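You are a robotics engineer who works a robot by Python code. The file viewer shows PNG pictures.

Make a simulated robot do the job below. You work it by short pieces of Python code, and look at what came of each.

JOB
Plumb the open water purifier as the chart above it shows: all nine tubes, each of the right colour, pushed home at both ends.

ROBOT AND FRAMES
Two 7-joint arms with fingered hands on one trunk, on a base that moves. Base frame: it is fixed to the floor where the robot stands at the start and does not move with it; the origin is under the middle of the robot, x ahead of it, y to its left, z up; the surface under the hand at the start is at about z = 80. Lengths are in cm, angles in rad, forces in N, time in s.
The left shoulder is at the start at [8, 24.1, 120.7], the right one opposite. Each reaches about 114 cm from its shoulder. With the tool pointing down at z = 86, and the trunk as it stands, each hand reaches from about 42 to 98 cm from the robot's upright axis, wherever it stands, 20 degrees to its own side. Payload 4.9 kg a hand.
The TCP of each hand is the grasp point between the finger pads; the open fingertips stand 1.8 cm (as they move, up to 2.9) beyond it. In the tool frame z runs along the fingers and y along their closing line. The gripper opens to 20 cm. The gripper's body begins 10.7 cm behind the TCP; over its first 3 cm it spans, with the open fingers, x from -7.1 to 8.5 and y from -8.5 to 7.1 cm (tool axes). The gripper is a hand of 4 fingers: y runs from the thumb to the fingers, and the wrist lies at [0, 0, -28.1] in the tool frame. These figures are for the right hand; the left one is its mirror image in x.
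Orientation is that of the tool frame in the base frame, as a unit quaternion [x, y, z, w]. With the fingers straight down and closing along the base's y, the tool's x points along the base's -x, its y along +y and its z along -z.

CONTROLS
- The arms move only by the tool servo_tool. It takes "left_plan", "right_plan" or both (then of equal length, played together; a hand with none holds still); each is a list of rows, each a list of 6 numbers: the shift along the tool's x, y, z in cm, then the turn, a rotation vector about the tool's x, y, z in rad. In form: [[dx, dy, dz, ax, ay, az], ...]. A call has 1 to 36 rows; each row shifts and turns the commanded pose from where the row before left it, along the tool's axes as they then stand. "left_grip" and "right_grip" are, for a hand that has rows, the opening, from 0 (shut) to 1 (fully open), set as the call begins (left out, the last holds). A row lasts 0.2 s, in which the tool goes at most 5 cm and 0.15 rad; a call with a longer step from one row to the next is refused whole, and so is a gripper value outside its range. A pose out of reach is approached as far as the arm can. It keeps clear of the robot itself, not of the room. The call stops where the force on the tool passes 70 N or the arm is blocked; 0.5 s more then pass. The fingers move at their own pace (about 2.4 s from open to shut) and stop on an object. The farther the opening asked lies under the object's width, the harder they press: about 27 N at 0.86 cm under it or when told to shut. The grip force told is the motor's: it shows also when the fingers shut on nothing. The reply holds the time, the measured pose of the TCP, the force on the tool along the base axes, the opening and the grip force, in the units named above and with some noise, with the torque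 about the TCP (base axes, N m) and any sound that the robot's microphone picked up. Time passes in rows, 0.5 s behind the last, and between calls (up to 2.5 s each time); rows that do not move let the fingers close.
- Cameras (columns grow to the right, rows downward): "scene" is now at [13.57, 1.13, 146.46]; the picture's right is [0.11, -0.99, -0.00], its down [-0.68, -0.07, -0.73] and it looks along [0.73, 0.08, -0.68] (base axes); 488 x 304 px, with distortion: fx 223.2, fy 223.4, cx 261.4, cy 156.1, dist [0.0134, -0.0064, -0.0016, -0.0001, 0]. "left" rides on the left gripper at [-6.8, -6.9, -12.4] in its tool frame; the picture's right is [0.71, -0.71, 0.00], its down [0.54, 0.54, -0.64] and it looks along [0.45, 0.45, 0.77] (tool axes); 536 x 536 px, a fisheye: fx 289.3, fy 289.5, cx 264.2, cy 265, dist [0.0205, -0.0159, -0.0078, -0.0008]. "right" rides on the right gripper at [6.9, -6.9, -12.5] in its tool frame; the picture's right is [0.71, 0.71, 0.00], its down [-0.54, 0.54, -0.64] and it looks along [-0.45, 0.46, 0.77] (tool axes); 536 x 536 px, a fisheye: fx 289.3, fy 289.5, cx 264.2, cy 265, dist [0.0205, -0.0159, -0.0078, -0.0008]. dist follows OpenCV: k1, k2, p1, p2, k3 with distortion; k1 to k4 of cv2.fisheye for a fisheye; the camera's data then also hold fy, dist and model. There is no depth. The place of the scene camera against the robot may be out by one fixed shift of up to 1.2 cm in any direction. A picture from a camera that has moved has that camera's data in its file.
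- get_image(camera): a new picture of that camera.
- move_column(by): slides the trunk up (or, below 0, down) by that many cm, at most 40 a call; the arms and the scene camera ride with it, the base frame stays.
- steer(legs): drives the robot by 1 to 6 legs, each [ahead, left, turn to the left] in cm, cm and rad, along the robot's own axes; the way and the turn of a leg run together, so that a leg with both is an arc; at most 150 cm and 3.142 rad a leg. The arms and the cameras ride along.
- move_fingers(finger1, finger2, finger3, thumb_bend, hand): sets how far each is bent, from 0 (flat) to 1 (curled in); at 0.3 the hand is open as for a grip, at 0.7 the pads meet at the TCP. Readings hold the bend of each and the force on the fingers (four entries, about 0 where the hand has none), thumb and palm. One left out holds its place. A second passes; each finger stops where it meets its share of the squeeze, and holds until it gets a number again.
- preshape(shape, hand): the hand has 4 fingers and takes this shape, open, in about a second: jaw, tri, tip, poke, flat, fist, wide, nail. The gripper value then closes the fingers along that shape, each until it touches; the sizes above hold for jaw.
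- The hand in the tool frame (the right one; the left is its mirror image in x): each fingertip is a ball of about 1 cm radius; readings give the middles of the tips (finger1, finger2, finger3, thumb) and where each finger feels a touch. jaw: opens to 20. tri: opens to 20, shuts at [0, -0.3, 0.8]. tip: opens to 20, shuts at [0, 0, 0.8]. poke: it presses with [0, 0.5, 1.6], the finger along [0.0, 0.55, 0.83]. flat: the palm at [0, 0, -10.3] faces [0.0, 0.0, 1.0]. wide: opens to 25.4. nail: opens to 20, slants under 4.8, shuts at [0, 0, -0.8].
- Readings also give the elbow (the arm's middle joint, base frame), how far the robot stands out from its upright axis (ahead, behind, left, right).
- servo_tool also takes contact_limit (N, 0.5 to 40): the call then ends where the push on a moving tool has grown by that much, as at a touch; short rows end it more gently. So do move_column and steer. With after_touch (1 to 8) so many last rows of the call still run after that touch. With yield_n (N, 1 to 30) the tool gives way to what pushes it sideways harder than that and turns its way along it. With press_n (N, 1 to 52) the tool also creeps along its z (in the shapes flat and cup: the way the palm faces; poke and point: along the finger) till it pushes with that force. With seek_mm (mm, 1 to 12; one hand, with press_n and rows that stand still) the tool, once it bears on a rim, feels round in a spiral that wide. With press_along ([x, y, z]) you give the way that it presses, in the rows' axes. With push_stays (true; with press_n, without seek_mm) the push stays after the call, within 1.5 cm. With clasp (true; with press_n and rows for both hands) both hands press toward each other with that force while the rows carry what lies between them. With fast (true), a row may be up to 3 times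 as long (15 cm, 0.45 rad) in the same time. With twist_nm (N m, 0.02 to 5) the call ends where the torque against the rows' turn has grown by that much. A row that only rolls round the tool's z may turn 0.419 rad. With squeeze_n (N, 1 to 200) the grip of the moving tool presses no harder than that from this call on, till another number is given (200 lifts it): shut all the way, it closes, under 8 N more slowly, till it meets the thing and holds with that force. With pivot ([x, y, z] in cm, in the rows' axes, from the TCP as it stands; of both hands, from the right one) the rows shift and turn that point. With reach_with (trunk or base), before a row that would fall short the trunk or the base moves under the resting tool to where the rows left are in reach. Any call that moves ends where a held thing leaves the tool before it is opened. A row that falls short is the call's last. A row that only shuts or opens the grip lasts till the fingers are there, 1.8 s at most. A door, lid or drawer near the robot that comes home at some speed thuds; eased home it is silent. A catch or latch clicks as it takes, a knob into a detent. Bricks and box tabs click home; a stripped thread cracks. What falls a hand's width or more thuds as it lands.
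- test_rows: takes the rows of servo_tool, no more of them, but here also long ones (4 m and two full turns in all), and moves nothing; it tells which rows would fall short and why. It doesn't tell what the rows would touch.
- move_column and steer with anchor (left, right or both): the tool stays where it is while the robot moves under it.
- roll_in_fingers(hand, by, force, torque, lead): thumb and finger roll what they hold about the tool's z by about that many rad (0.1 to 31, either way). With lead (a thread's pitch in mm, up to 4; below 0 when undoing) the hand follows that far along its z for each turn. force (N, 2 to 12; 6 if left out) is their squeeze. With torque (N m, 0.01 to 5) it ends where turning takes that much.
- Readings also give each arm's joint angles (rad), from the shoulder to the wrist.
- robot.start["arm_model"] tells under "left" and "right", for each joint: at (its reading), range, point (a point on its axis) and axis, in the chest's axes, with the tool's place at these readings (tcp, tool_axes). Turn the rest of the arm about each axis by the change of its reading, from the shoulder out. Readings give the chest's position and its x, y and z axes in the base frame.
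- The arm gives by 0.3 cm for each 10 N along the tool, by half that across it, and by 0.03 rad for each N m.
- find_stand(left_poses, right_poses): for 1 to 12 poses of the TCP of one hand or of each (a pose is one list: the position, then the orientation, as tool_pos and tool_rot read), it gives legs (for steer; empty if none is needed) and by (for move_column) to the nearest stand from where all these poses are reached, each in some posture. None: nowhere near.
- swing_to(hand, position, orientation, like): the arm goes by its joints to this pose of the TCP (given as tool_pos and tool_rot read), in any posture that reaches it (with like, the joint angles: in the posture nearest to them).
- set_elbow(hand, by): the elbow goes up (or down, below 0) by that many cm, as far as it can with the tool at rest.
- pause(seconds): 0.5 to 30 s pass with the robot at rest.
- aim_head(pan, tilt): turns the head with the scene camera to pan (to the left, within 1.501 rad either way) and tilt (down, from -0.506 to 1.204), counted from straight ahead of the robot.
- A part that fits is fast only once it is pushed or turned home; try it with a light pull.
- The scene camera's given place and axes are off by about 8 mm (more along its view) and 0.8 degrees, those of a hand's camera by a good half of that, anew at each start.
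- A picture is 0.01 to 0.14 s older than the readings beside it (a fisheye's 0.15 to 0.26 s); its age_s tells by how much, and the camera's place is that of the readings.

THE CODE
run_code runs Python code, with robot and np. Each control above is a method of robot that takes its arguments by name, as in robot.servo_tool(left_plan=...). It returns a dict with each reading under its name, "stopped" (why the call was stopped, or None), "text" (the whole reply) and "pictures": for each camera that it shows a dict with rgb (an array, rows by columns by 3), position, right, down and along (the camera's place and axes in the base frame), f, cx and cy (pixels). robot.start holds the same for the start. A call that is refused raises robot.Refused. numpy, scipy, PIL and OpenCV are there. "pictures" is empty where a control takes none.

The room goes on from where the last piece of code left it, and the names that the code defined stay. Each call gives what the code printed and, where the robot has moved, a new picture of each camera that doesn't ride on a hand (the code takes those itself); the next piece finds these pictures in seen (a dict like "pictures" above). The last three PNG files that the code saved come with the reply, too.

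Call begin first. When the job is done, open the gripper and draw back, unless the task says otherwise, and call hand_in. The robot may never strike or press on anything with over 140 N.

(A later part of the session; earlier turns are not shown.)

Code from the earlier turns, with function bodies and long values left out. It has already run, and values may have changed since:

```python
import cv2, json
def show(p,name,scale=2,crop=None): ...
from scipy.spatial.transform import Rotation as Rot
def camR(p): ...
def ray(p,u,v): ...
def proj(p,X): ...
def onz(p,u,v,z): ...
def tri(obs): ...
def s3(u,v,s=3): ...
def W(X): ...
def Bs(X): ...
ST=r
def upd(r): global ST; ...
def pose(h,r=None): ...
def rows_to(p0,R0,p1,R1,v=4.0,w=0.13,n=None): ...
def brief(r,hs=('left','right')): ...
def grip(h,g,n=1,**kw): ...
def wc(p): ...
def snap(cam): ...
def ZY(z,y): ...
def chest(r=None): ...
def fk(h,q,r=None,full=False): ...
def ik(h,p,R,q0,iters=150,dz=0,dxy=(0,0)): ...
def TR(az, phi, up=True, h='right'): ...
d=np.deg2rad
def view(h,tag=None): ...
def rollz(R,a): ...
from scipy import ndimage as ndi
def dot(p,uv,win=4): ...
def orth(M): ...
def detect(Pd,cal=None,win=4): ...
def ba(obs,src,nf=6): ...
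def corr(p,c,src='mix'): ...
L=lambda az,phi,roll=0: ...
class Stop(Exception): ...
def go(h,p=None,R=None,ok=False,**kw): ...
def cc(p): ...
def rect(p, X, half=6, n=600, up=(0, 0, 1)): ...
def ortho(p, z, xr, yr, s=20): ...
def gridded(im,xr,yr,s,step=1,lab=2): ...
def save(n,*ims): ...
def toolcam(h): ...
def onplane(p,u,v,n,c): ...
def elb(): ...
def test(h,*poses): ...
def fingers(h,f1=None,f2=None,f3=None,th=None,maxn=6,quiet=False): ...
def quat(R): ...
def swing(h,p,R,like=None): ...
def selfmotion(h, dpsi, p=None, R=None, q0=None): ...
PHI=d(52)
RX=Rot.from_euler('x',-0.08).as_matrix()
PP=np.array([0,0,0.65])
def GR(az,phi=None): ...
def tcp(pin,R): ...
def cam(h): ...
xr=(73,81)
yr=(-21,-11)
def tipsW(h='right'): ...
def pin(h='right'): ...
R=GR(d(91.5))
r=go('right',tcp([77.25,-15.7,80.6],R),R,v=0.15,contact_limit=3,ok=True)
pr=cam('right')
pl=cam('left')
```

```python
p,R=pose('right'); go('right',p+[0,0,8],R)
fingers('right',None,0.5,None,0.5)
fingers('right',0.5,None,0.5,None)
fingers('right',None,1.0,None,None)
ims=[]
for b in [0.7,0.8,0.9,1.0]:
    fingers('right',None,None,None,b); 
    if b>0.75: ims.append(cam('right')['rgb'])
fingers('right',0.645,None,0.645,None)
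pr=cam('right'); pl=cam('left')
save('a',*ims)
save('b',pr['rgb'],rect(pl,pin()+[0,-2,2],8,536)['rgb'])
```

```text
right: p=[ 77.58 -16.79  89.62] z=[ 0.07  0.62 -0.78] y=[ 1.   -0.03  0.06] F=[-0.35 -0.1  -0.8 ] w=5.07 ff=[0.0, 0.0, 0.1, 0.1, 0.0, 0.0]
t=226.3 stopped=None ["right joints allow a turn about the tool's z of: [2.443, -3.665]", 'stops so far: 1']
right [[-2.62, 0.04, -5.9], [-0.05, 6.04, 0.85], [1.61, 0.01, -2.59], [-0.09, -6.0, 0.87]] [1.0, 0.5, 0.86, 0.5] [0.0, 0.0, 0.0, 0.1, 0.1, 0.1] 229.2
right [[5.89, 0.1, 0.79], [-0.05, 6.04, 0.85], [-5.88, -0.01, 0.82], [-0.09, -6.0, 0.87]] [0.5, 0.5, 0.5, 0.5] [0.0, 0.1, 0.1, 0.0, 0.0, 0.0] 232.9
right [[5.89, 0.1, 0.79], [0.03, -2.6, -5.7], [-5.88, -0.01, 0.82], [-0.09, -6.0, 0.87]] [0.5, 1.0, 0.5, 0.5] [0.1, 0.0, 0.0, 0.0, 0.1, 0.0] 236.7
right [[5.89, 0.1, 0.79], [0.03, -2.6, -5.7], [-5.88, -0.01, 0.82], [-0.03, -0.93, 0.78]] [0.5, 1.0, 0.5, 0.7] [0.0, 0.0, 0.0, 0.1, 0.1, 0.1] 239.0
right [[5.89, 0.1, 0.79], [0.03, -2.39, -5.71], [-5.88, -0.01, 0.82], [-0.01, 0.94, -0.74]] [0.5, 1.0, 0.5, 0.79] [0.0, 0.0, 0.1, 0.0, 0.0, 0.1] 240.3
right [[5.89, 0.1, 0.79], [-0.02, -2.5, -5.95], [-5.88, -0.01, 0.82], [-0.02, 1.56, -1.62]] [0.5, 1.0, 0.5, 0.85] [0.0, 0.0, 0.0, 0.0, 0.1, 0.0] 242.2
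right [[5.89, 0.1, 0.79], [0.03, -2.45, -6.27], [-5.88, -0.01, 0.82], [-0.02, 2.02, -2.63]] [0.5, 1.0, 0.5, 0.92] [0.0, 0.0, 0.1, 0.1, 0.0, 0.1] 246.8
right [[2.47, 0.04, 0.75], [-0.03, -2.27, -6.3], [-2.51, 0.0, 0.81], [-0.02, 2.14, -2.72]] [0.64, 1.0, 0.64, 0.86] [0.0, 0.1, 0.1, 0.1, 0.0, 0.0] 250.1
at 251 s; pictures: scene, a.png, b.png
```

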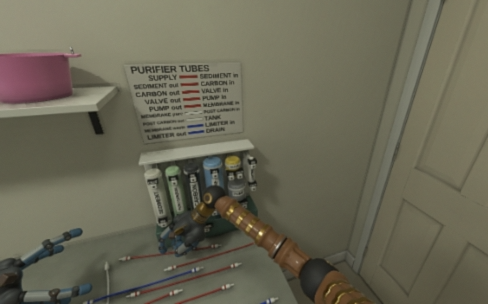

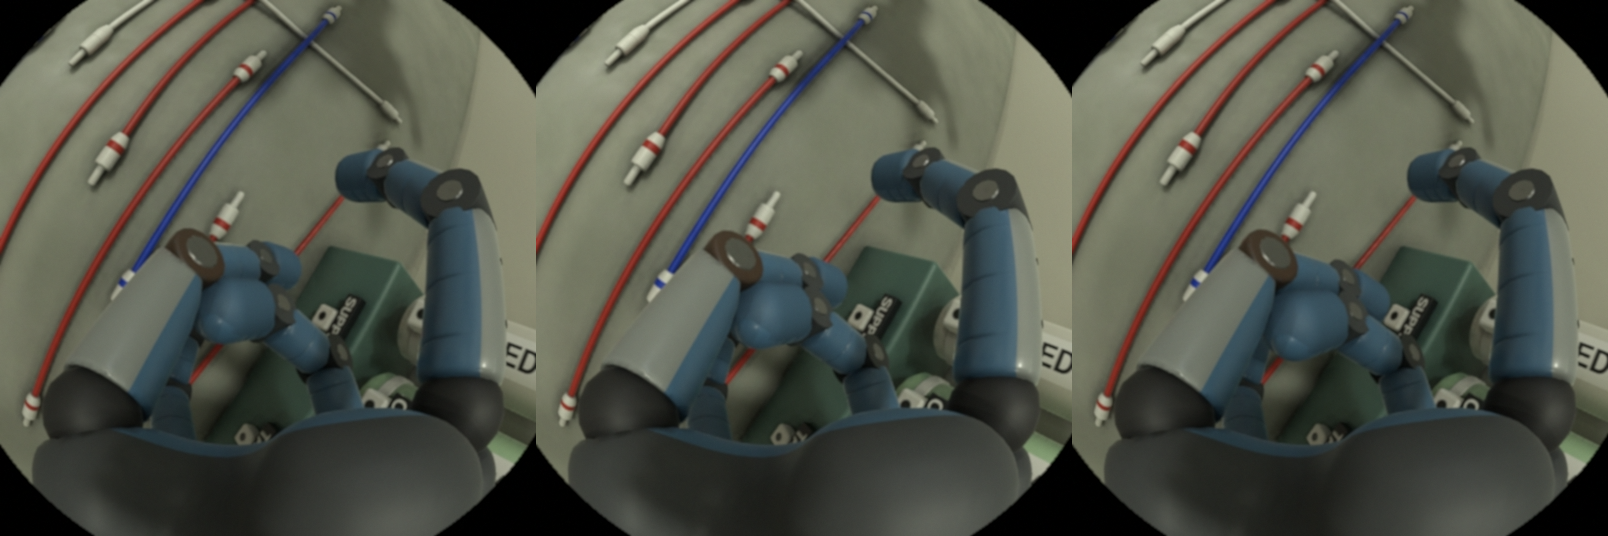

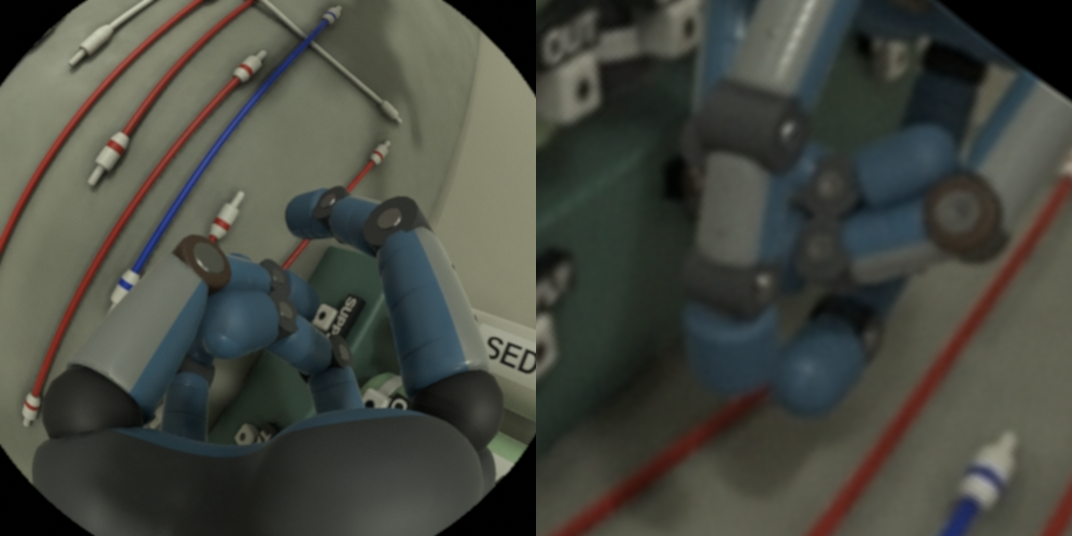

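```python
RZ=Rot.from_euler('z',np.pi/2).as_matrix(); PP=np.array([0,0,0.8])
def GR(az,phi=None): return TR(az,PHI if phi is None else phi)@RZ
for p,az in [((84.5,-15,94),0),((85,-52,113),0),((85,-30,86),0),((78.7,-50,81.3),-90),((54,-48,81.3),-180),((54,-20,81.3),-180),((66,-16,81.3),-90)]:
    R=GR(d(az)); print(p,az,*ik('right',tcp(p,R),R,[0.7,1.6,-1.2,1.7,1.2,-1.5,-1.5]))
p,R=pose('right'); go('right',[68,-30,100],TR(d(90),d(85)))
go('right',[68,-36,100],GR(d(-90),d(85))); elb()
R=GR(d(-88)); go('right',tcp([74,-48,92],R),R); elb()
p0,R0=pose('right')
for ax in range(3):
    out=[]
    for s in [0.1]*5+[-0.1]*7:
        dv=np.zeros(3); dv[ax]=s
        r=upd(robot.servo_tool(right_plan=[list(R0.T@dv)+[0,0,0]])); out.append(pose('right')[0][ax]-p0[ax])
    print(ax,np.array(out))
```

```text
(84.5, -15, 94) 0 [ 0.18  1.28 -1.52  1.41  0.64 -1.36 -1.84] 1.254084067638657e-15 [ 49.32 -52.64 118.04] 0.6435359297666532
(85, -52, 113) 0 [ 0.87  1.51 -1.4   1.76  1.03 -1.32 -2.24] 2.2839064477024185e-15 [ 38.32 -80.91 128.67] 0.6546926696822732
(85, -30, 86) 0 [ 0.48  1.17 -1.63  1.54  0.56 -1.22 -1.92] 7.222796455010438e-16 [ 44.82 -64.64 113.21] 0.7824410759754705
(78.7, -50, 81.3) -90 [ 0.29  1.27 -1.73  1.03  0.93 -1.77 -0.75] 8.233012007322234e-16 [ 48.23 -57.44 116.6 ] 0.2397238291918682
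(54, -48, 81.3) -180 [ 0.69  1.31 -1.86  1.42  1.81 -1.73  0.77] 1.0805945366156763e-15 [ 42.1  -73.44 117.95] 0.28210928647165634
(54, -20, 81.3) -180 [ 0.18  1.19 -1.63  1.16  1.8  -1.72  1.02] 1.1914414967060157e-15 [ 47.81 -52.45 113.69] 0.28487852054543294
(66, -16, 81.3) -90 [-0.32  1.26 -1.67  0.75  1.14 -1.88 -0.45] 1.3453179829830835e-15 [ 45.2  -31.85 116.61] 0.13009986063133638
right: p=[ 67.87 -29.41 100.3 ] z=[ 0.    0.09 -1.  ] y=[ 1. -0.  0.] F=[-0.44 -0.7  -0.4 ] w=3.37 ff=[0.0, 0.0, 0.0, 0.0, 0.1, 0.1]
t=252.6 stopped=None ["right joints allow a turn about the tool's z of: [1.92, -4.014]", 'stops so far: 1']
right: p=[ 68.02 -35.95  99.97] z=[-0.   -0.09 -1.  ] y=[-0.01  1.   -0.09] F=[-0.35 -0.41  0.6 ] w=3.17 ff=[0.0, 0.1, 0.1, 0.0, 0.1, 0.0]
t=255.7 stopped=None ["right joints allow a turn about the tool's z of: [3.491, -2.443]", 'stops so far: 1']
elbows [ 16.66  30.35 100.85] [ 46.52 -69.17 124.81] q [1.363, 0.82, -1.244, 1.689, 1.707, -1.147, 0.623] [0.545, 1.433, -1.485, 1.686, 1.405, -1.754, -0.449]
right: p=[ 73.66 -47.4   92.77] z=[ 0.02 -0.62 -0.79] y=[-0.02  0.79 -0.62] F=[ 0.66  0.41 -0.2 ] w=3.26 ff=[0.1, 0.1, 0.0, 0.1, 0.0, 0.0]
t=257.3 stopped=None ["right joints allow a turn about the tool's z of: [3.665, -2.443]", 'stops so far: 1']
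elbows [ 16.5   30.38 101.24] [ 49.44 -61.9  128.91] q [1.367, 0.812, -1.25, 1.684, 1.703, -1.147, 0.613] [0.367, 1.548, -1.908, 1.403, 1.262, -1.805, -0.539]
0 [ 0.2   0.39  0.38  0.54  0.65  0.59  0.43  0.33  0.22  0.19  0.02 -0.02]
1 [-0.03  0.16  0.35  0.25  0.3   0.29  0.24  0.2  -0.06 -0.13 -0.17 -0.26]
2 [-0.21 -0.2   0.02  0.01  0.32  0.31  0.11 -0.13 -0.1  -0.12 -0.17 -0.29]
at 279 s; pictures: scene
```

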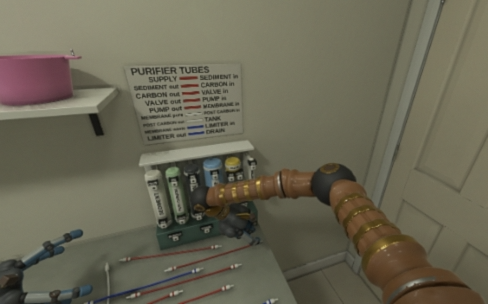

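```python
CMD={h:pose(h) for h in ('left','right')}
def brief(r,hs=('left','right')):
    s=''
    for h in hs:
        p,R=pose(h,r)
        s+=f"{h[0].upper()} pin={p+R@PP} z={R[:,2]} F={W(r[h+'_wrist_force'])} ff={r[h+'_finger forces'][:4]} el={np.round(W(r[h+'_elbow']))} "
    extra=[l for l in r['text'].split('\n') if not any(l.startswith(k) for k in ('left_','right_','t:','trunk travel','robot x','stands out','chest','head pan','left joints allow','right joints allow','stops so far'))]
    print(s,extra if extra else '')
def resync(h): CMD[h]=pose(h)
def go(h,p=None,R=None,v=4.0,w=0.13,quiet=False,ok=False,learn=0.4,tail=0,**kw):
    p0,R0=CMD[h]
    if p is None: p=p0
    if R is None: R=R0
    p=np.array(p,float)
    rows=rows_to(p0,R0,p,R,v,w)+[[0]*6]*tail
    for i in range(0,len(rows),36):
        r=upd(robot.servo_tool(**{h+'_plan':rows[i:i+36]},**kw))
        if r['stopped']: break
    pm,Rm=pose(h); ev=Rot.from_matrix(R.T@Rm).as_rotvec()
    if r['stopped']:
        if "on the row's line" in r['stopped']:
            u=p-p0; s=np.clip((pm-p0)@u/max(u@u,1e-9),0,1); CMD[h]=(p0+s*u,R0@Rot.from_rotvec(s*Rot.from_matrix(R0.T@R).as_rotvec()).as_matrix())
        else: resync(h)
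    elif 'press_n' in kw or 'yield_n' in kw: resync(h)
    elif np.linalg.norm(pm-p)>1.2 or np.linalg.norm(ev)>0.08:
        resync(h); brief(r,(h,)); 
        if not ok: raise Stop('fell short: %s %s'%(pm-p,ev))
    else:
        free=np.linalg.norm(r[h+'_wrist_force'])<2.5
        k=learn if free else 0
        CMD[h]=(p+k*(pm-p),R@Rot.from_rotvec(k*ev).as_matrix())
    if not quiet or r['stopped']: brief(r,(h,))
    if r['stopped'] and not ok: raise Stop(r['stopped'])
    return r
def gp(pn,R,h='right',**kw): return go(h,tcp(pn,R),R,**kw)
R=GR(d(-88)); gp([78.7,-50.3,85],R)
pr=cam('right')
xr=(74,83); yr=(-56,-46)
save('a',gridded(ortho(pr,81.05,xr,yr,60),xr,yr,60,lab=1)[:536],pr['rgb'])
```

```text
R pin=[ 78.59 -50.31  85.09] z=[ 0.02 -0.62 -0.79] F=[-0.54 -0.03  0.7 ] ff=[0.0, 0.0, 0.0, 0.0] el=[ 50. -59. 124.]
at 281 s; pictures: scene, a.png
```

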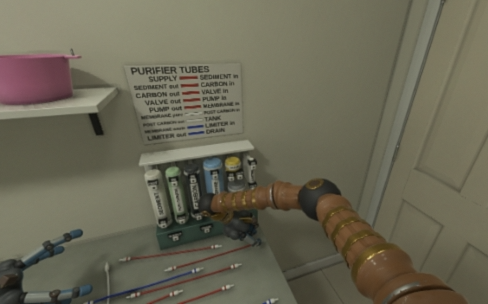

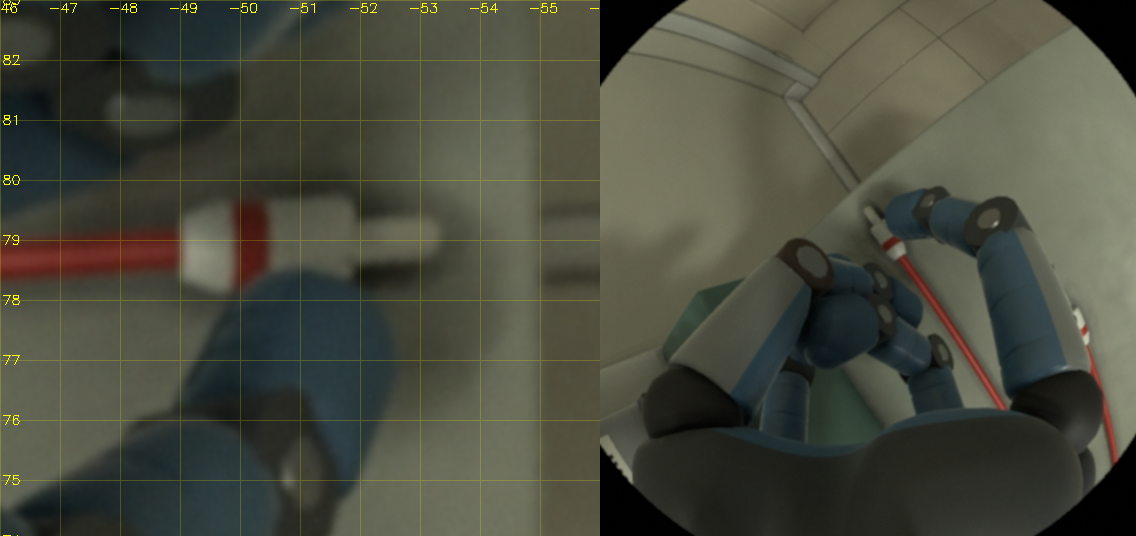

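```python
R=GR(d(-87)); X=np.array([78.9,-50.25,0])
gp(X+[0,0,82.4],R)
r=gp(X+[0,0,80.6],R,v=0.12,contact_limit=2.5,ok=True); print(tipsW(),r.get('right_touch'))
go('right',CMD['right'][0]+[0,0,0.08])
r=fingers('right',0.75,None,0.75,None); print(tipsW(),r.get('right_touch'),r['right_finger_force']); brief(r,('right',))
pr=cam('right')
save('a',gridded(ortho(pr,81.05,xr,yr,60),xr,yr,60,lab=1)[:536],pr['rgb'])
```

```text
R pin=[ 78.77 -50.21  82.24] z=[ 0.03 -0.62 -0.78] F=[0.73 0.6  0.  ] ff=[0.0, 0.1, 0.0, 0.0] el=[ 50. -58. 122.]  
R pin=[ 79.12 -50.27  81.35] z=[ 0.03 -0.62 -0.79] F=[-0.09  0.03  0.5 ] ff=[0.1, 0.0, 0.7, 0.1] el=[ 49. -58. 122.]  ["stopped in row 11 (right hand): the force on the tool changed by as much as was asked; the commanded pose now lies on the row's line, as far along as the tool got"]
[[ 76.69 -50.38  81.35]
 [ 78.93 -47.36  88.58]
 [ 81.63 -50.15  81.35]
 [ 78.89 -46.12  82.96]] [None, None, [-2.33, 0.57, 2.01], None]
R pin=[ 79.13 -50.28  81.34] z=[ 0.03 -0.62 -0.79] F=[ 0.06 -0.44  0.3 ] ff=[0.1, 0.0, 0.0, 0.0] el=[ 49. -58. 122.]  
right [[1.3, -0.07, 0.6], [0.04, -2.21, -6.67], [-1.22, -0.01, 0.66], [0.02, 2.28, -3.03]] [0.69, 1.0, 0.7, 0.89] [7.7, 0.0, 7.7, 0.0, 0.0, 0.0] 286.3
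[[ 77.83 -50.28  81.53]
 [ 78.93 -47.43  88.58]
 [ 80.34 -50.14  81.45]
 [ 78.89 -46.13  82.94]] [[0.55, 0.23, 0.91], None, [-0.43, 0.19, 0.94], None] 7.6
R pin=[ 79.13 -50.28  81.33] z=[ 0.03 -0.62 -0.79] F=[-0.66 -0.73 -0.2 ] ff=[7.7, 0.0, 7.7, 0.0] el=[ 49. -58. 122.]
at 287 s; pictures: scene, a.png
```

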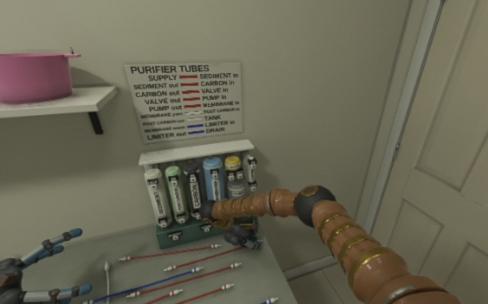

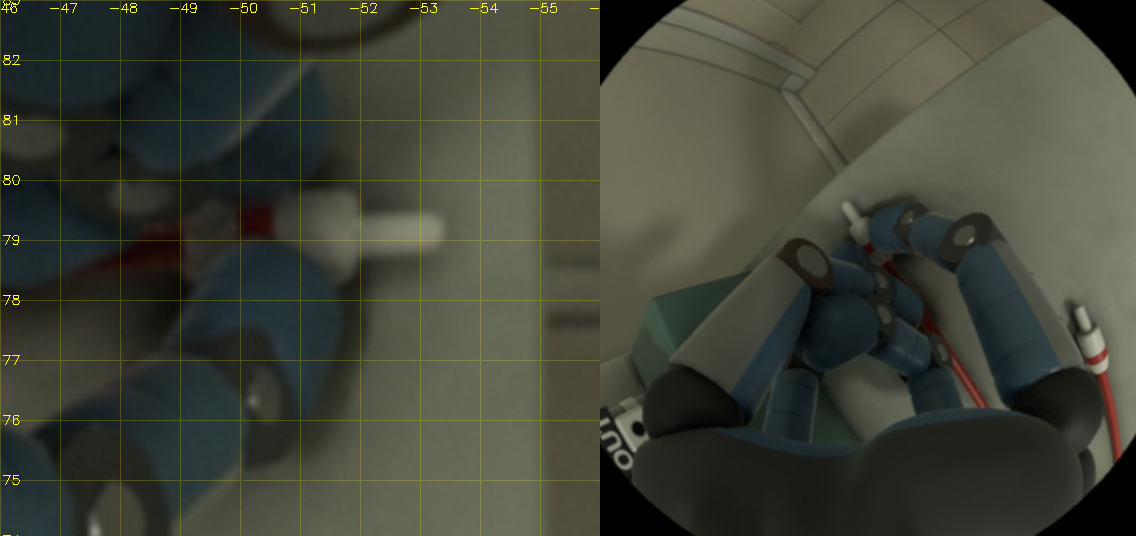

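```python
r=fingers('right',0.8,None,0.8,None); print(r.get('right_touch'),r['right_finger_force'])
p,R=CMD['right']
r=go('right',p+[0,0,5],R,v=0.8); print(r['right_fingertips'],r.get('right_touch'),r['right_moment'])
r=go('right',p+[-3,4,12],R,v=1.5); print(r['right_fingertips'],r.get('right_touch'),r['right_moment'])
pr=cam('right'); pl=cam('left')
robot.aim_head(pan=-0.1,tilt=0.75); ps=snap('scene')
save('a',pl['rgb'],pr['rgb']); show(ps,'s',3,(130,40,400,240))
```

```text
right [[1.3, -0.07, 0.6], [-0.01, -2.18, -6.71], [-1.2, 0.09, 0.6], [0.03, 2.21, -3.01]] [0.69, 1.0, 0.7, 0.88] [8.6, 0.0, 8.6, 0.1, 0.0, 0.0] 290.3
[[0.74, 0.17, 0.92], None, [-0.48, 0.27, 0.85], None] 8.6
R pin=[ 78.88 -50.32  86.23] z=[ 0.04 -0.61 -0.79] F=[ 0.22  0.35 -0.5 ] ff=[8.6, 0.0, 8.7, 0.0] el=[ 50. -60. 125.]  
[[1.3, -0.07, 0.6], [-0.01, -2.18, -6.71], [-1.2, 0.09, 0.6], [0.03, 2.28, -2.85]] [[0.66, 0.27, 0.9], None, [-0.5, 0.27, 0.9], None] [-0.02, 0.02, 0.02]
R pin=[ 75.96 -46.26  93.39] z=[ 0.04 -0.61 -0.79] F=[ 0.19 -0.38  0.4 ] ff=[8.6, 0.0, 8.6, 0.1] el=[ 50. -60. 129.]  
[[1.3, -0.07, 0.6], [0.02, -2.31, -6.81], [-1.2, 0.09, 0.6], [0.03, 2.28, -2.85]] [[0.67, 0.14, 0.91], None, [-0.51, 0.13, 0.95], None] [-0.02, 0.01, 0.02]
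at 296 s; pictures: scene, a.png, s.png
```

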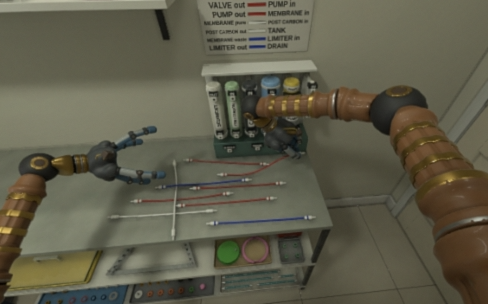

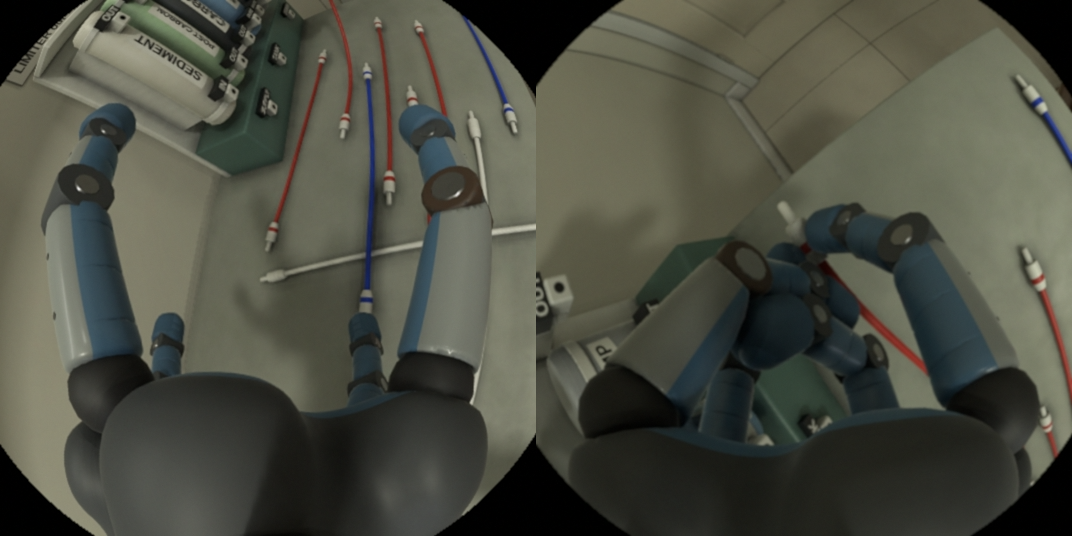

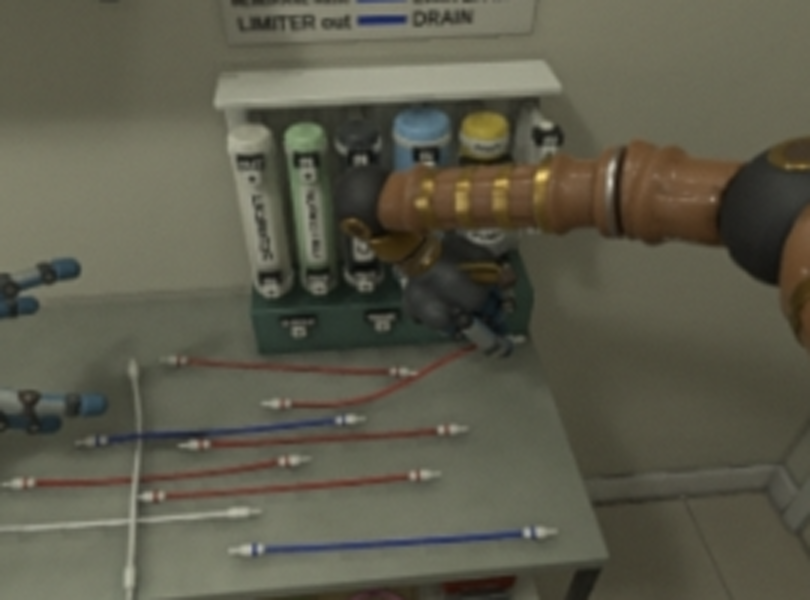

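```python
def gframe(h='right',phi=None):
    # grasp frame: origin pinch, columns a (forward), l (left), u (up)
    phi=PHI if phi is None else phi
    p,R=pose(h); a=R@np.array([0,-np.sin(phi),np.cos(phi)]); u=R@np.array([0,-np.cos(phi),-np.sin(phi)])
    return p+R@PP,np.array([a,np.cross(u,a),u]).T
def plane_img(p,o,ex,ey,xr,yr,s=60,grid=1.0):
    xs=np.arange(xr[0],xr[1],1/s); ys=np.arange(yr[1],yr[0],-1/s); X,Y=np.meshgrid(xs,ys)
    m=proj(p,o+X.ravel()[:,None]*ex+Y.ravel()[:,None]*ey).astype(np.float32).reshape(*X.shape,2)
    im=cv2.remap(p['rgb'],m[...,0],m[...,1],cv2.INTER_CUBIC)
    im=np.clip(255*(im/255.)**0.8*1.1,0,255).astype(np.uint8); ov=im.copy()
    for x in np.arange(np.ceil(xr[0]),xr[1],grid):
        u=int(round((x-xr[0])*s)); cv2.line(ov,(u,0),(u,im.shape[0]),(255,255,0),1)
    for y in np.arange(np.ceil(yr[0]),yr[1],grid):
        v=int(round((yr[1]-y)*s)); cv2.line(ov,(0,v),(im.shape[1],v),(255,255,0),1)
    im=cv2.addWeighted(im,0.75,ov,0.25,0)
    for x in np.arange(np.ceil(xr[0]),xr[1],grid): cv2.putText(im,'%d'%x,(int((x-xr[0])*s)-5,12),0,0.4,(255,255,0),1)
    for y in np.arange(np.ceil(yr[0]),yr[1],grid): cv2.putText(im,'%d'%y,(2,int((yr[1]-y)*s)+4),0,0.4,(255,255,0),1)
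    return im
o,G=gframe(); i0=plane_img(pr,o,G[:,0],G[:,1],(-1,5),(-2.5,2.5))
gp([66,-36,104],GR(d(-50)),v=2.5); 
gp([68,-26,104],GR(d(0)),v=2.5); elb()
go('left',[70,-2,104],L(-80,15)); elb()
pr=cam('right'); pl=cam('left'); o,G=gframe()
save('a',i0,plane_img(pr,o,G[:,0],G[:,1],(-1,5),(-2.5,2.5)),plane_img(pl,o,G[:,0],G[:,2],(-4,5),(-2.5,2.5)))
save('b',pl['rgb'],pr['rgb']); print(ST['right_touch'])
```

```text
R pin=[ 65.81 -36.11 103.92] z=[ 0.4  -0.47 -0.79] F=[ 0.13 -0.25 -0.6 ] ff=[8.3, 0.0, 8.2, 0.0] el=[ 49. -62. 140.]  
R pin=[ 68.04 -26.04 103.93] z=[ 0.62  0.   -0.79] F=[ 0.22  0.03 -0.6 ] ff=[8.2, 0.1, 7.9, 0.2] el=[ 47. -65. 142.]  
elbows [ 16.39  30.47 101.19] [ 46.94 -65.11 141.84] q [1.365, 0.815, -1.25, 1.686, 1.705, -1.145, 0.616] [0.45, 1.847, -1.854, 2.112, 0.974, -1.293, -1.304]
L pin=[ 69.89  -2.48 104.09] z=[ 0.17 -0.95 -0.26] F=[ 0.03 -0.22  0.1 ] ff=[0.0, 0.0, 0.0, 0.0] el=[ 24.  28. 102.]  
elbows [ 24.25  28.03 102.21] [ 47.14 -64.92 141.88] q [1.121, 0.843, -1.15, 1.566, 2.012, -1.347, 0.382] [0.452, 1.85, -1.852, 2.114, 0.977, -1.295, -1.302]
[[0.6, 0.18, 0.85], None, [-0.55, 0.33, 0.87], None]
at 303 s; pictures: scene, a.png, b.png
```

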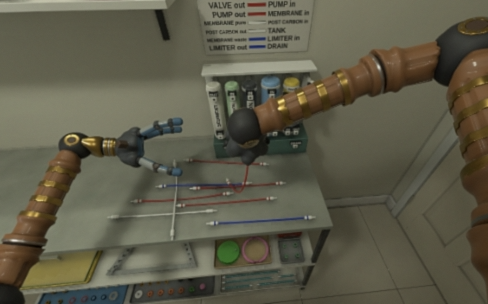

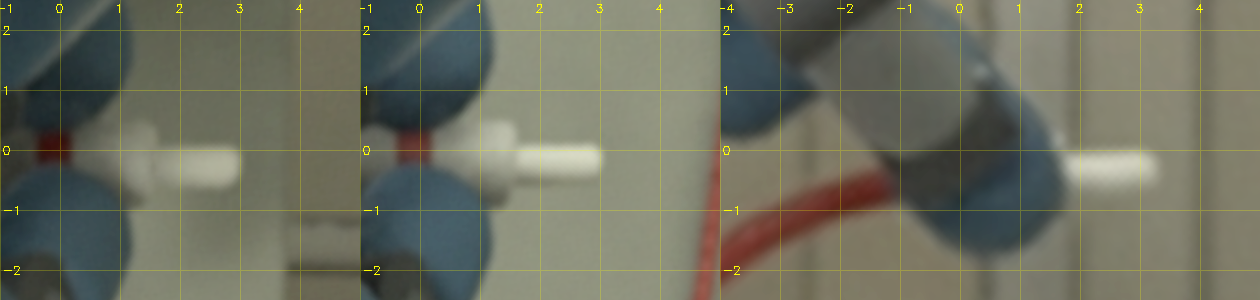

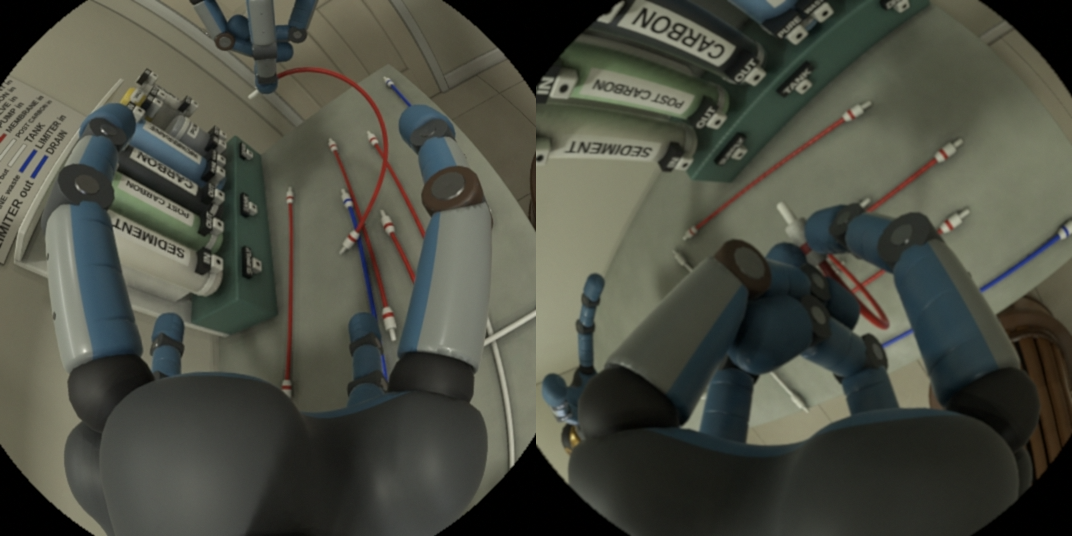

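```python
go('left',[70,2,102],L(-80,22))
gp([74,-30,119],GR(0),v=2.0); elb()
upd(robot.pause(seconds=1.5))
pr=cam('right'); pl=cam('left'); o,G=gframe()
save('a',plane_img(pl,np.array([0,o[1],0]),np.array([1,0,0]),np.array([0,0,1]),(54,90),(78,124),s=14,grid=2))
save('b',pl['rgb'],pr['rgb']); print(ST['right_touch'])
```

```text
L pin=[ 70.11   1.32 101.73] z=[ 0.16 -0.92 -0.37] F=[-0.32  0.32  0.2 ] ff=[0.1, 0.0, 0.1, 0.1] el=[ 24.  30. 105.]  
R pin=[ 74.12 -30.14 118.97] z=[ 0.61  0.   -0.79] F=[-0.09  0.03  0.2 ] ff=[0.0, 0.0, 0.1, 0.0] el=[ 44. -70. 145.]  ['heard: thud', 'stopped in row 9 (right hand): the held thing left the tool; the commanded pose is now the measured one']
Traceback (most recent call last):
  File "code34", line 3, in <module>
    gp([74,-30,119],GR(0),v=2.0); elb()
    ~~^^^^^^^^^^^^^^^^^^^^^^^^^^
  File "code30", line 36, in gp
    def gp(pn,R,h='right',**kw): return go(h,tcp(pn,R),R,**kw)
                                        ~~^^^^^^^^^^^^^^^^^^^^
  File "code30", line 34, in go
    if r['stopped'] and not ok: raise Stop(r['stopped'])
                                ^^^^^^^^^^^^^^^^^^^^^^^^
Stop: stopped in row 9 (right hand): the held thing left the tool; the commanded pose is now the measured one
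at 307 s; pictures: scene
```

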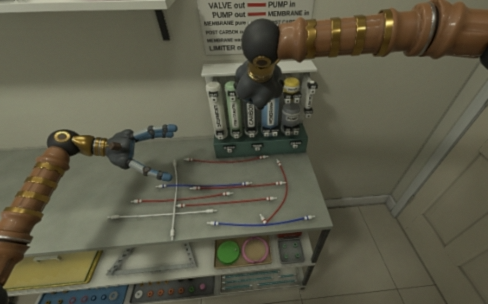

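```python
fingers('right',0.64,None,0.64,None)
gp([66,-36,104],GR(d(-40),d(70)))
pr=cam('right'); pl=cam('left'); ps=snap('scene')
xr=(46,92); yr=(-58,-2)
save('a',gridded(ortho(pr,80.8,xr,yr,12),xr,yr,12,step=2,lab=4),gridded(ortho(pl,80.8,xr,yr,12),xr,yr,12,step=2,lab=4))
```

```text
right [[2.36, 0.08, 0.84], [-0.01, -2.17, -7.36], [-2.49, -0.01, 0.78], [0.05, 2.58, -3.09]] [0.64, 1.0, 0.64, 0.89] [0.0, 0.0, 0.1, 0.0, 0.0, 0.1] 313.0
R pin=[ 66.05 -36.03 104.04] z=[ 0.26 -0.22 -0.94] F=[ 0.09  0.28 -0.2 ] ff=[0.0, 0.0, 0.0, 0.0] el=[ 46. -69. 137.]
at 316 s; pictures: scene, a.png
```

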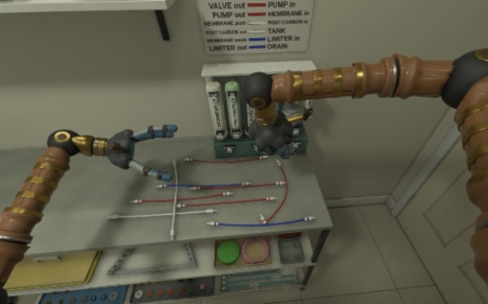

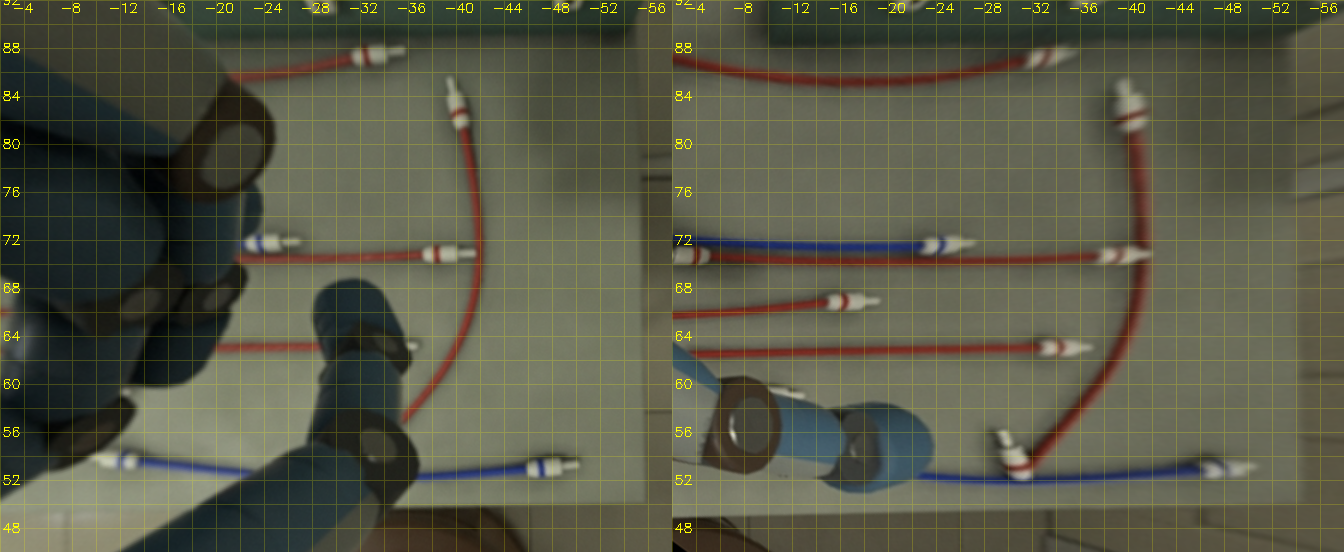

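```python
gp([55,-27,92],GR(d(-90),d(80)))
pr=cam('right'); pl=cam('left')
xr=(48,62); yr=(-40,-24)
save('a',gridded(ortho(pr,80.8,xr,yr,38),xr,yr,38,step=1,lab=2),pr['rgb'][:532],rect(pl,[54,-31,81],6,532)['rgb'])
```

```text
R pin=[ 54.84 -26.97  91.99] z=[-0.   -0.18 -0.98] F=[ 0.51 -0.06  0.2 ] ff=[0.1, 0.1, 0.0, 0.0] el=[ 49. -63. 126.]
at 319 s; pictures: scene, a.png
```

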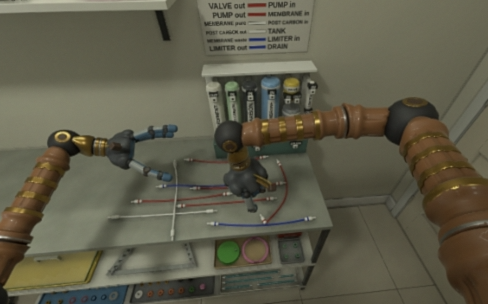

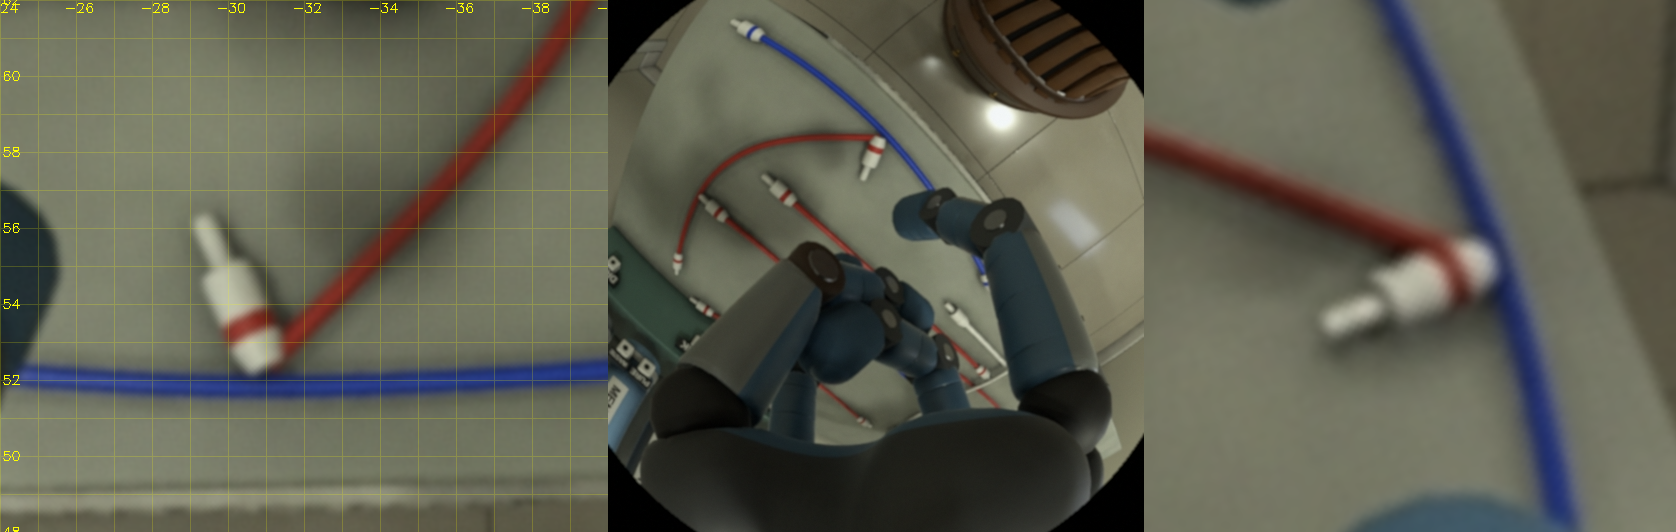

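```python
ZC=80.8
_a,_l=np.meshgrid(np.arange(-1.6,3.9,0.07),np.arange(-1.3,1.31,0.07)); _a=_a.ravel(); _l=_l.ravel()
def _tmpl(white):
    # origin at ring centre; collar -1.2..1.65, stub to 3.1
    rad=np.where(_a<-1.2,0.35 if white else -1,np.where(_a<-0.3,0.55+0.17*(_a+1.2)/0.9,np.where(_a<1.65,0.72,np.where(_a<3.1,0.32,-1))))
    T=1/(1+np.exp((np.abs(_l)-rad)/0.07))
    w=np.ones_like(T)
    if not white:
        T[(np.abs(_a)<0.28)]*=0.0
    w[(_a<-1.2)&(np.abs(_l)<0.8)]=0 if white else 1
    return T,w
def findcol(p,x,y,az,white=False,z=None,rng=1.5,arng=25,name=None):
    z=ZC if z is None else z
    g=p['rgb'].astype(np.float32).min(2); g=np.log(g+30); T,w=_tmpl(white); Tm=T-(T*w).sum()/w.sum()
    def score(v):
        c,s=np.cos(v[2]),np.sin(v[2]); P=np.stack([v[0]+_a*c-_l*s,v[1]+_a*s+_l*c,np.full(_a.shape,z)],1)
        m=proj(p,P); I=ndi.map_coordinates(g,[m[:,1],m[:,0]],order=1); I=I-(I*w).sum()/w.sum()
        return (I*Tm*w).sum()/np.sqrt((I*I*w).sum()*(Tm*Tm*w).sum())
    cand=[(score((x+i,y+j,az+d(k))),x+i,y+j,az+d(k)) for i in np.arange(-rng,rng+.01,0.3) for j in np.arange(-rng,rng+.01,0.3) for k in np.arange(-arng,arng+1,12.5)]
    cand.sort(reverse=True)
    from scipy.optimize import minimize
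    b=min([minimize(lambda v:-score(v),c[1:],method='Nelder-Mead',options=dict(xatol=0.005,fatol=1e-4,initial_simplex=np.array(c[1:])+np.r_[np.zeros((1,3)),np.diag([.15,.15,.08])])) for c in cand[:3]],key=lambda s:s.fun)
    v=b.x; print('collar at %.2f %.2f heading %.1f score %.2f'%(v[0],v[1],np.rad2deg(v[2]),-b.fun))
    a=np.array([np.cos(v[2]),np.sin(v[2]),0]); im=plane_img(p,np.array([v[0],v[1],z]),a,np.cross([0,0,1],a),(-5,5),(-4,4),s=36)
    if name: save(name,im)
    return v,-b.fun,im
def lookat(x,y,az,phi=None,back=3.5,up=5.5):
    a=np.array([np.cos(az),np.sin(az),0]); gp(np.array([x,y,ZC+up])-back*a,GR(az,phi),quiet=True); return cam('right')
pr=lookat(53.2,-47.2,d(-86)); v,s,im=findcol(pr,53.2,-47.2,d(-86))
def down(v,phi=None,lim=2.5,da=0.0):
    R=GR(v[2],phi); X=np.array([v[0]+da*np.cos(v[2]),v[1]+da*np.sin(v[2]),0])
    gp(X+[0,0,84],R,quiet=True); gp(X+[0,0,82.2],R,quiet=True,v=1.0)
    r=gp(X+[0,0,80.4],R,v=0.12,contact_limit=lim,ok=True,quiet=True); return r
def rep(h='right'):
    t=np.array(ST[h+'_fingertips']); print(' pin',pin(h),'tips',t[0],t[2],'touch',[x for x in ST.get(h+'_touch',[]) if x],'ff',ST[h+'_finger forces'][:4],'F',W(ST[h+'_wrist_force']))
r=down(v,d(88)); rep()
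for b in [0.67,0.68,0.69,0.70,0.72]:
    fingers('right',b,None,b,None,quiet=True); rep()
pr=cam('right')
save('a',im,plane_img(pr,np.array([v[0],v[1],ZC]),np.array([np.cos(v[2]),np.sin(v[2]),0]),np.array([-np.sin(v[2]),np.cos(v[2]),0]),(-5,5),(-4,4),s=36))
```

```text
collar at 53.19 -47.32 heading -84.6 score 0.64
R pin=[ 53.21 -47.21  81.13] z=[ 0.   -0.04 -1.  ] F=[-0.54 -0.67 -0.4 ] ff=[0.0, 0.0, 0.0, 0.1] el=[ 38. -82. 125.]  ["stopped in row 11 (right hand): the force on the tool changed by as much as was asked; the commanded pose now lies on the row's line, as far along as the tool got"]
 pin [ 53.21 -47.21  81.13] tips [ 2.5  -0.03  0.8 ] [-2.49 -0.01  0.78] touch [] ff [0.0, 0.0, 0.0, 0.1] F [-0.54 -0.67 -0.4 ]
 pin [ 53.21 -47.16  81.1 ] tips [1.67 0.   0.82] [-1.69 -0.02  0.82] touch [] ff [0.2, 0.0, 0.0, 0.1] F [-0.7   0.13  0.3 ]
 pin [ 53.15 -47.23  81.11] tips [ 1.15 -0.71  0.81] [-1.7  -0.06  0.86] touch [[0.36, -0.8, 1.16]] ff [0.4, 0.1, 0.3, 0.0] F [-1.17  0.28  0.8 ]
 pin [ 53.17 -47.25  81.06] tips [1.29 0.02 0.76] [-1.3  -0.03  0.71] touch [] ff [0.0, 0.1, 0.0, 0.0] F [ 0.22 -0.28  0.  ]
 pin [ 53.14 -47.15  81.15] tips [1.09 0.01 0.89] [-1.13 -0.1   0.9 ] touch [[0.82, 0.19, 1.78], [-0.91, 0.3, 1.77]] ff [1.2, 0.0, 3.0, 0.0] F [1.23 0.22 3.1 ]
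 pin [ 53.2  -47.25  81.23] tips [0.73 0.17 0.6 ] [-1.08  0.22  0.61] touch [[0.25, -0.38, 1.02], [-0.62, -0.3, 0.96]] ff [1.1, 0.0, 1.5, 0.0] F [-0.32  0.32  0.7 ]
at 349 s; pictures: scene, a.png
```

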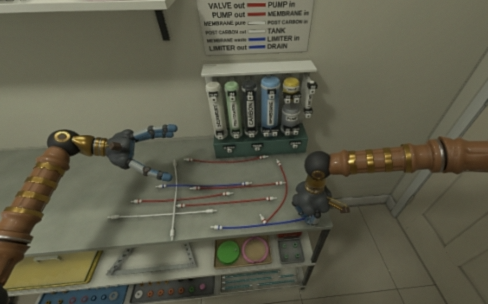

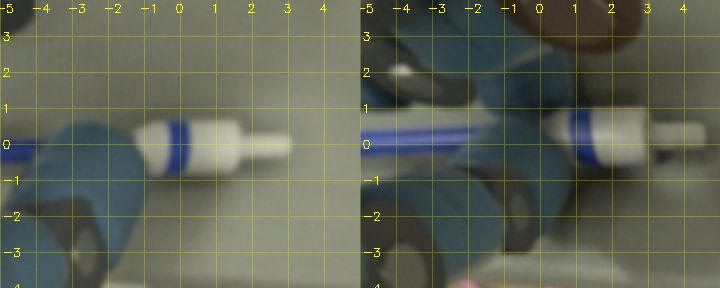

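```python
PHI=d(56)
fingers('right',0.64,None,0.64,None,quiet=True)
p,R=CMD['right']; go('right',p+[0,0,5],quiet=True,squeeze_n=4)
pr=lookat(53.5,-48.6,d(-86)); v,s,im=findcol(pr,53.5,-48.6,d(-86))
r=down(v,da=0.55); rep()
fingers('right',0.76,None,0.76,None,quiet=True); rep()
p,R=CMD['right']; go('right',p+[0,0,3],v=0.8,quiet=True); rep()
ims=[im]
for i in range(4):
    upd(robot.pause(seconds=8)); rep()
    if i in (0,3):
        pr=cam('right'); o,G=gframe(); ims.append(plane_img(pr,o-0.5*G[:,2],G[:,0],G[:,1],(-3,5),(-4,4),s=36))
save('a',*ims)
```

```text
collar at 53.47 -48.70 heading -83.2 score 0.66
R pin=[ 53.49 -49.17  81.31] z=[ 0.07 -0.56 -0.83] F=[ 0.13 -0.57  1.3 ] ff=[0.5, 0.1, 0.0, 0.0] el=[ 47. -68. 127.]  ["stopped in row 10 (right hand): the force on the tool changed by as much as was asked; the commanded pose now lies on the row's line, as far along as the tool got"]
 pin [ 53.49 -49.17  81.31] tips [ 2.39 -0.03  0.83] [-2.56 -0.02  0.8 ] touch [[2.24, 0.67, 1.92]] ff [0.5, 0.1, 0.0, 0.0] F [ 0.13 -0.57  1.3 ]
 pin [ 53.49 -49.14  81.31] tips [2.12 0.04 0.83] [-0.33  0.02  0.09] touch [[1.61, 0.26, 1.46], [0.1, 0.32, 0.92]] ff [2.1, 0.0, 1.7, 0.1] F [0.22 0.66 0.5 ]
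R pin=[ 53.44 -49.07  82.16] z=[ 0.07 -0.56 -0.83] F=[ 0.19  0.25 -0.4 ] ff=[0.1, 0.1, 0.1, 0.0] el=[ 47. -68. 128.]  ['stopped in row 3 (right hand): the held thing left the tool; the commanded pose is now the measured one']
Traceback (most recent call last):
  File "code38", line 8, in <module>
    p,R=CMD['right']; go('right',p+[0,0,3],v=0.8,quiet=True); rep()
                      ~~^^^^^^^^^^^^^^^^^^^^^^^^^^^^^^^^^^^^
  File "code30", line 34, in go
    if r['stopped'] and not ok: raise Stop(r['stopped'])
                                ^^^^^^^^^^^^^^^^^^^^^^^^
Stop: stopped in row 3 (right hand): the held thing left the tool; the commanded pose is now the measured one
at 366 s; pictures: scene
```

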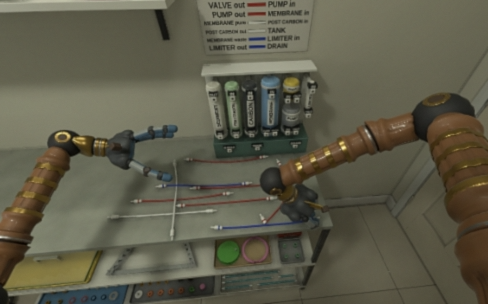

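```python
fingers('right',0.64,None,0.64,None,quiet=True)
p,R=CMD['right']; go('right',p+[0,0,5],quiet=True,squeeze_n=8)
pr=lookat(52.8,-48.7,d(-86)); v,s,im=findcol(pr,52.8,-48.7,d(-86))
fingers('right',0.655,None,0.655,None,quiet=True)
r=down(v,da=0.55); rep()
def backoff():
    for i in range(4):
        if max(ST['right_finger forces'][0],ST['right_finger forces'][2])<0.25 and i>0: break
        go('right',CMD['right'][0]+[0,0,0.07],quiet=True,learn=0)
backoff(); rep()
fingers('right',0.76,None,0.76,None,quiet=True); rep()
p,R=CMD['right']; go('right',p+[0,0,3],v=0.8,quiet=True); rep()
ims=[im]
for i in range(4):
    upd(robot.pause(seconds=8)); rep()
    if i in (0,3):
        pr=cam('right'); o,G=gframe(); ims.append(plane_img(pr,o-0.5*G[:,2],G[:,0],G[:,1],(-3,5),(-4,4),s=36))
save('a',*ims)
```

```text
collar at 52.93 -48.77 heading -80.4 score 0.66
R pin=[ 53.1  -49.17  81.31] z=[ 0.09 -0.55 -0.83] F=[-0.44  0.57  3.5 ] ff=[2.0, 0.0, 0.7, 0.0] el=[ 47. -68. 128.]  ["stopped in row 10 (right hand): the force on the tool changed by as much as was asked; the commanded pose now lies on the row's line, as far along as the tool got"]
 pin [ 53.1  -49.17  81.31] tips [2.21 0.01 0.66] [-2.23 -0.09  0.77] touch [[1.92, 0.47, 1.88], [-1.94, 0.58, 1.84]] ff [2.0, 0.0, 0.7, 0.0] F [-0.44  0.57  3.5 ]
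R pin=[ 52.94 -49.15  81.22] z=[ 0.09 -0.55 -0.83] F=[ 0.19  0.25 -0.5 ] ff=[0.0, 0.1, 0.1, 0.0] el=[ 47. -68. 128.]  ['stopped in row 1 (right hand): the held thing left the tool; the commanded pose is now the measured one']
Traceback (most recent call last):
  File "code39", line 11, in <module>
    backoff(); rep()
    ~~~~~~~^^
  File "code39", line 10, in backoff
    go('right',CMD['right'][0]+[0,0,0.07],quiet=True,learn=0)
    ~~^^^^^^^^^^^^^^^^^^^^^^^^^^^^^^^^^^^^^^^^^^^^^^^^^^^^^^^
  File "code30", line 34, in go
    if r['stopped'] and not ok: raise Stop(r['stopped'])
                                ^^^^^^^^^^^^^^^^^^^^^^^^
Stop: stopped in row 1 (right hand): the held thing left the tool; the commanded pose is now the measured one
at 382 s; pictures: scene
```

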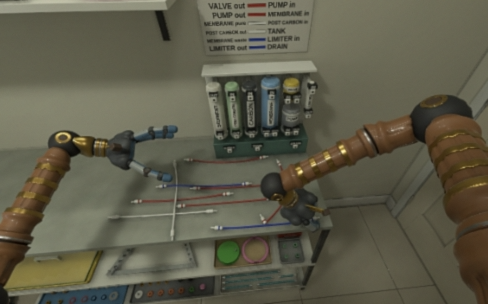

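```python
def backoff():
    for i in range(4):
        if max(ST['right_finger forces'][0],ST['right_finger forces'][2])<0.25 and i>0: break
        go('right',CMD['right'][0]+[0,0,0.07],quiet=True,learn=0,ok=True)
backoff(); rep()
fingers('right',0.76,None,0.76,None,quiet=True); rep()
p,R=CMD['right']; go('right',p+[0,0,3],v=0.8,quiet=True); rep()
ims=[im]
for i in range(4):
    upd(robot.pause(seconds=8)); rep()
    if i in (0,3):
        pr=cam('right'); o,G=gframe(); ims.append(plane_img(pr,o-0.5*G[:,2],G[:,0],G[:,1],(-3,5),(-4,4),s=36))
save('a',*ims)
```

```text
pin [ 53.06 -49.08  81.34] tips [2.21 0.06 0.86] [-2.23 -0.09  0.77] touch [] ff [0.0, 0.0, 0.0, 0.1] F [ 0.66  0.73 -0.3 ]
 pin [ 53.06 -49.07  81.36] tips [ 1.18 -0.04  0.59] [-1.24 -0.01  0.5 ] touch [[0.51, 0.2, 0.93], [-0.45, 0.15, 1.05]] ff [1.8, 0.0, 1.6, 0.0] F [ 0.5   0.57 -0.2 ]
R pin=[ 52.93 -48.97  82.31] z=[ 0.09 -0.55 -0.83] F=[-0.69 -0.51  0.1 ] ff=[0.0, 0.1, 0.1, 0.0] el=[ 47. -68. 129.]  ['stopped in row 3 (right hand): the held thing left the tool; the commanded pose is now the measured one']
Traceback (most recent call last):
  File "code40", line 8, in <module>
    p,R=CMD['right']; go('right',p+[0,0,3],v=0.8,quiet=True); rep()
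                      ~~^^^^^^^^^^^^^^^^^^^^^^^^^^^^^^^^^^^^
  File "code30", line 34, in go
    if r['stopped'] and not ok: raise Stop(r['stopped'])
                                ^^^^^^^^^^^^^^^^^^^^^^^^
Stop: stopped in row 3 (right hand): the held thing left the tool; the commanded pose is now the measured one
at 386 s; pictures: scene
```

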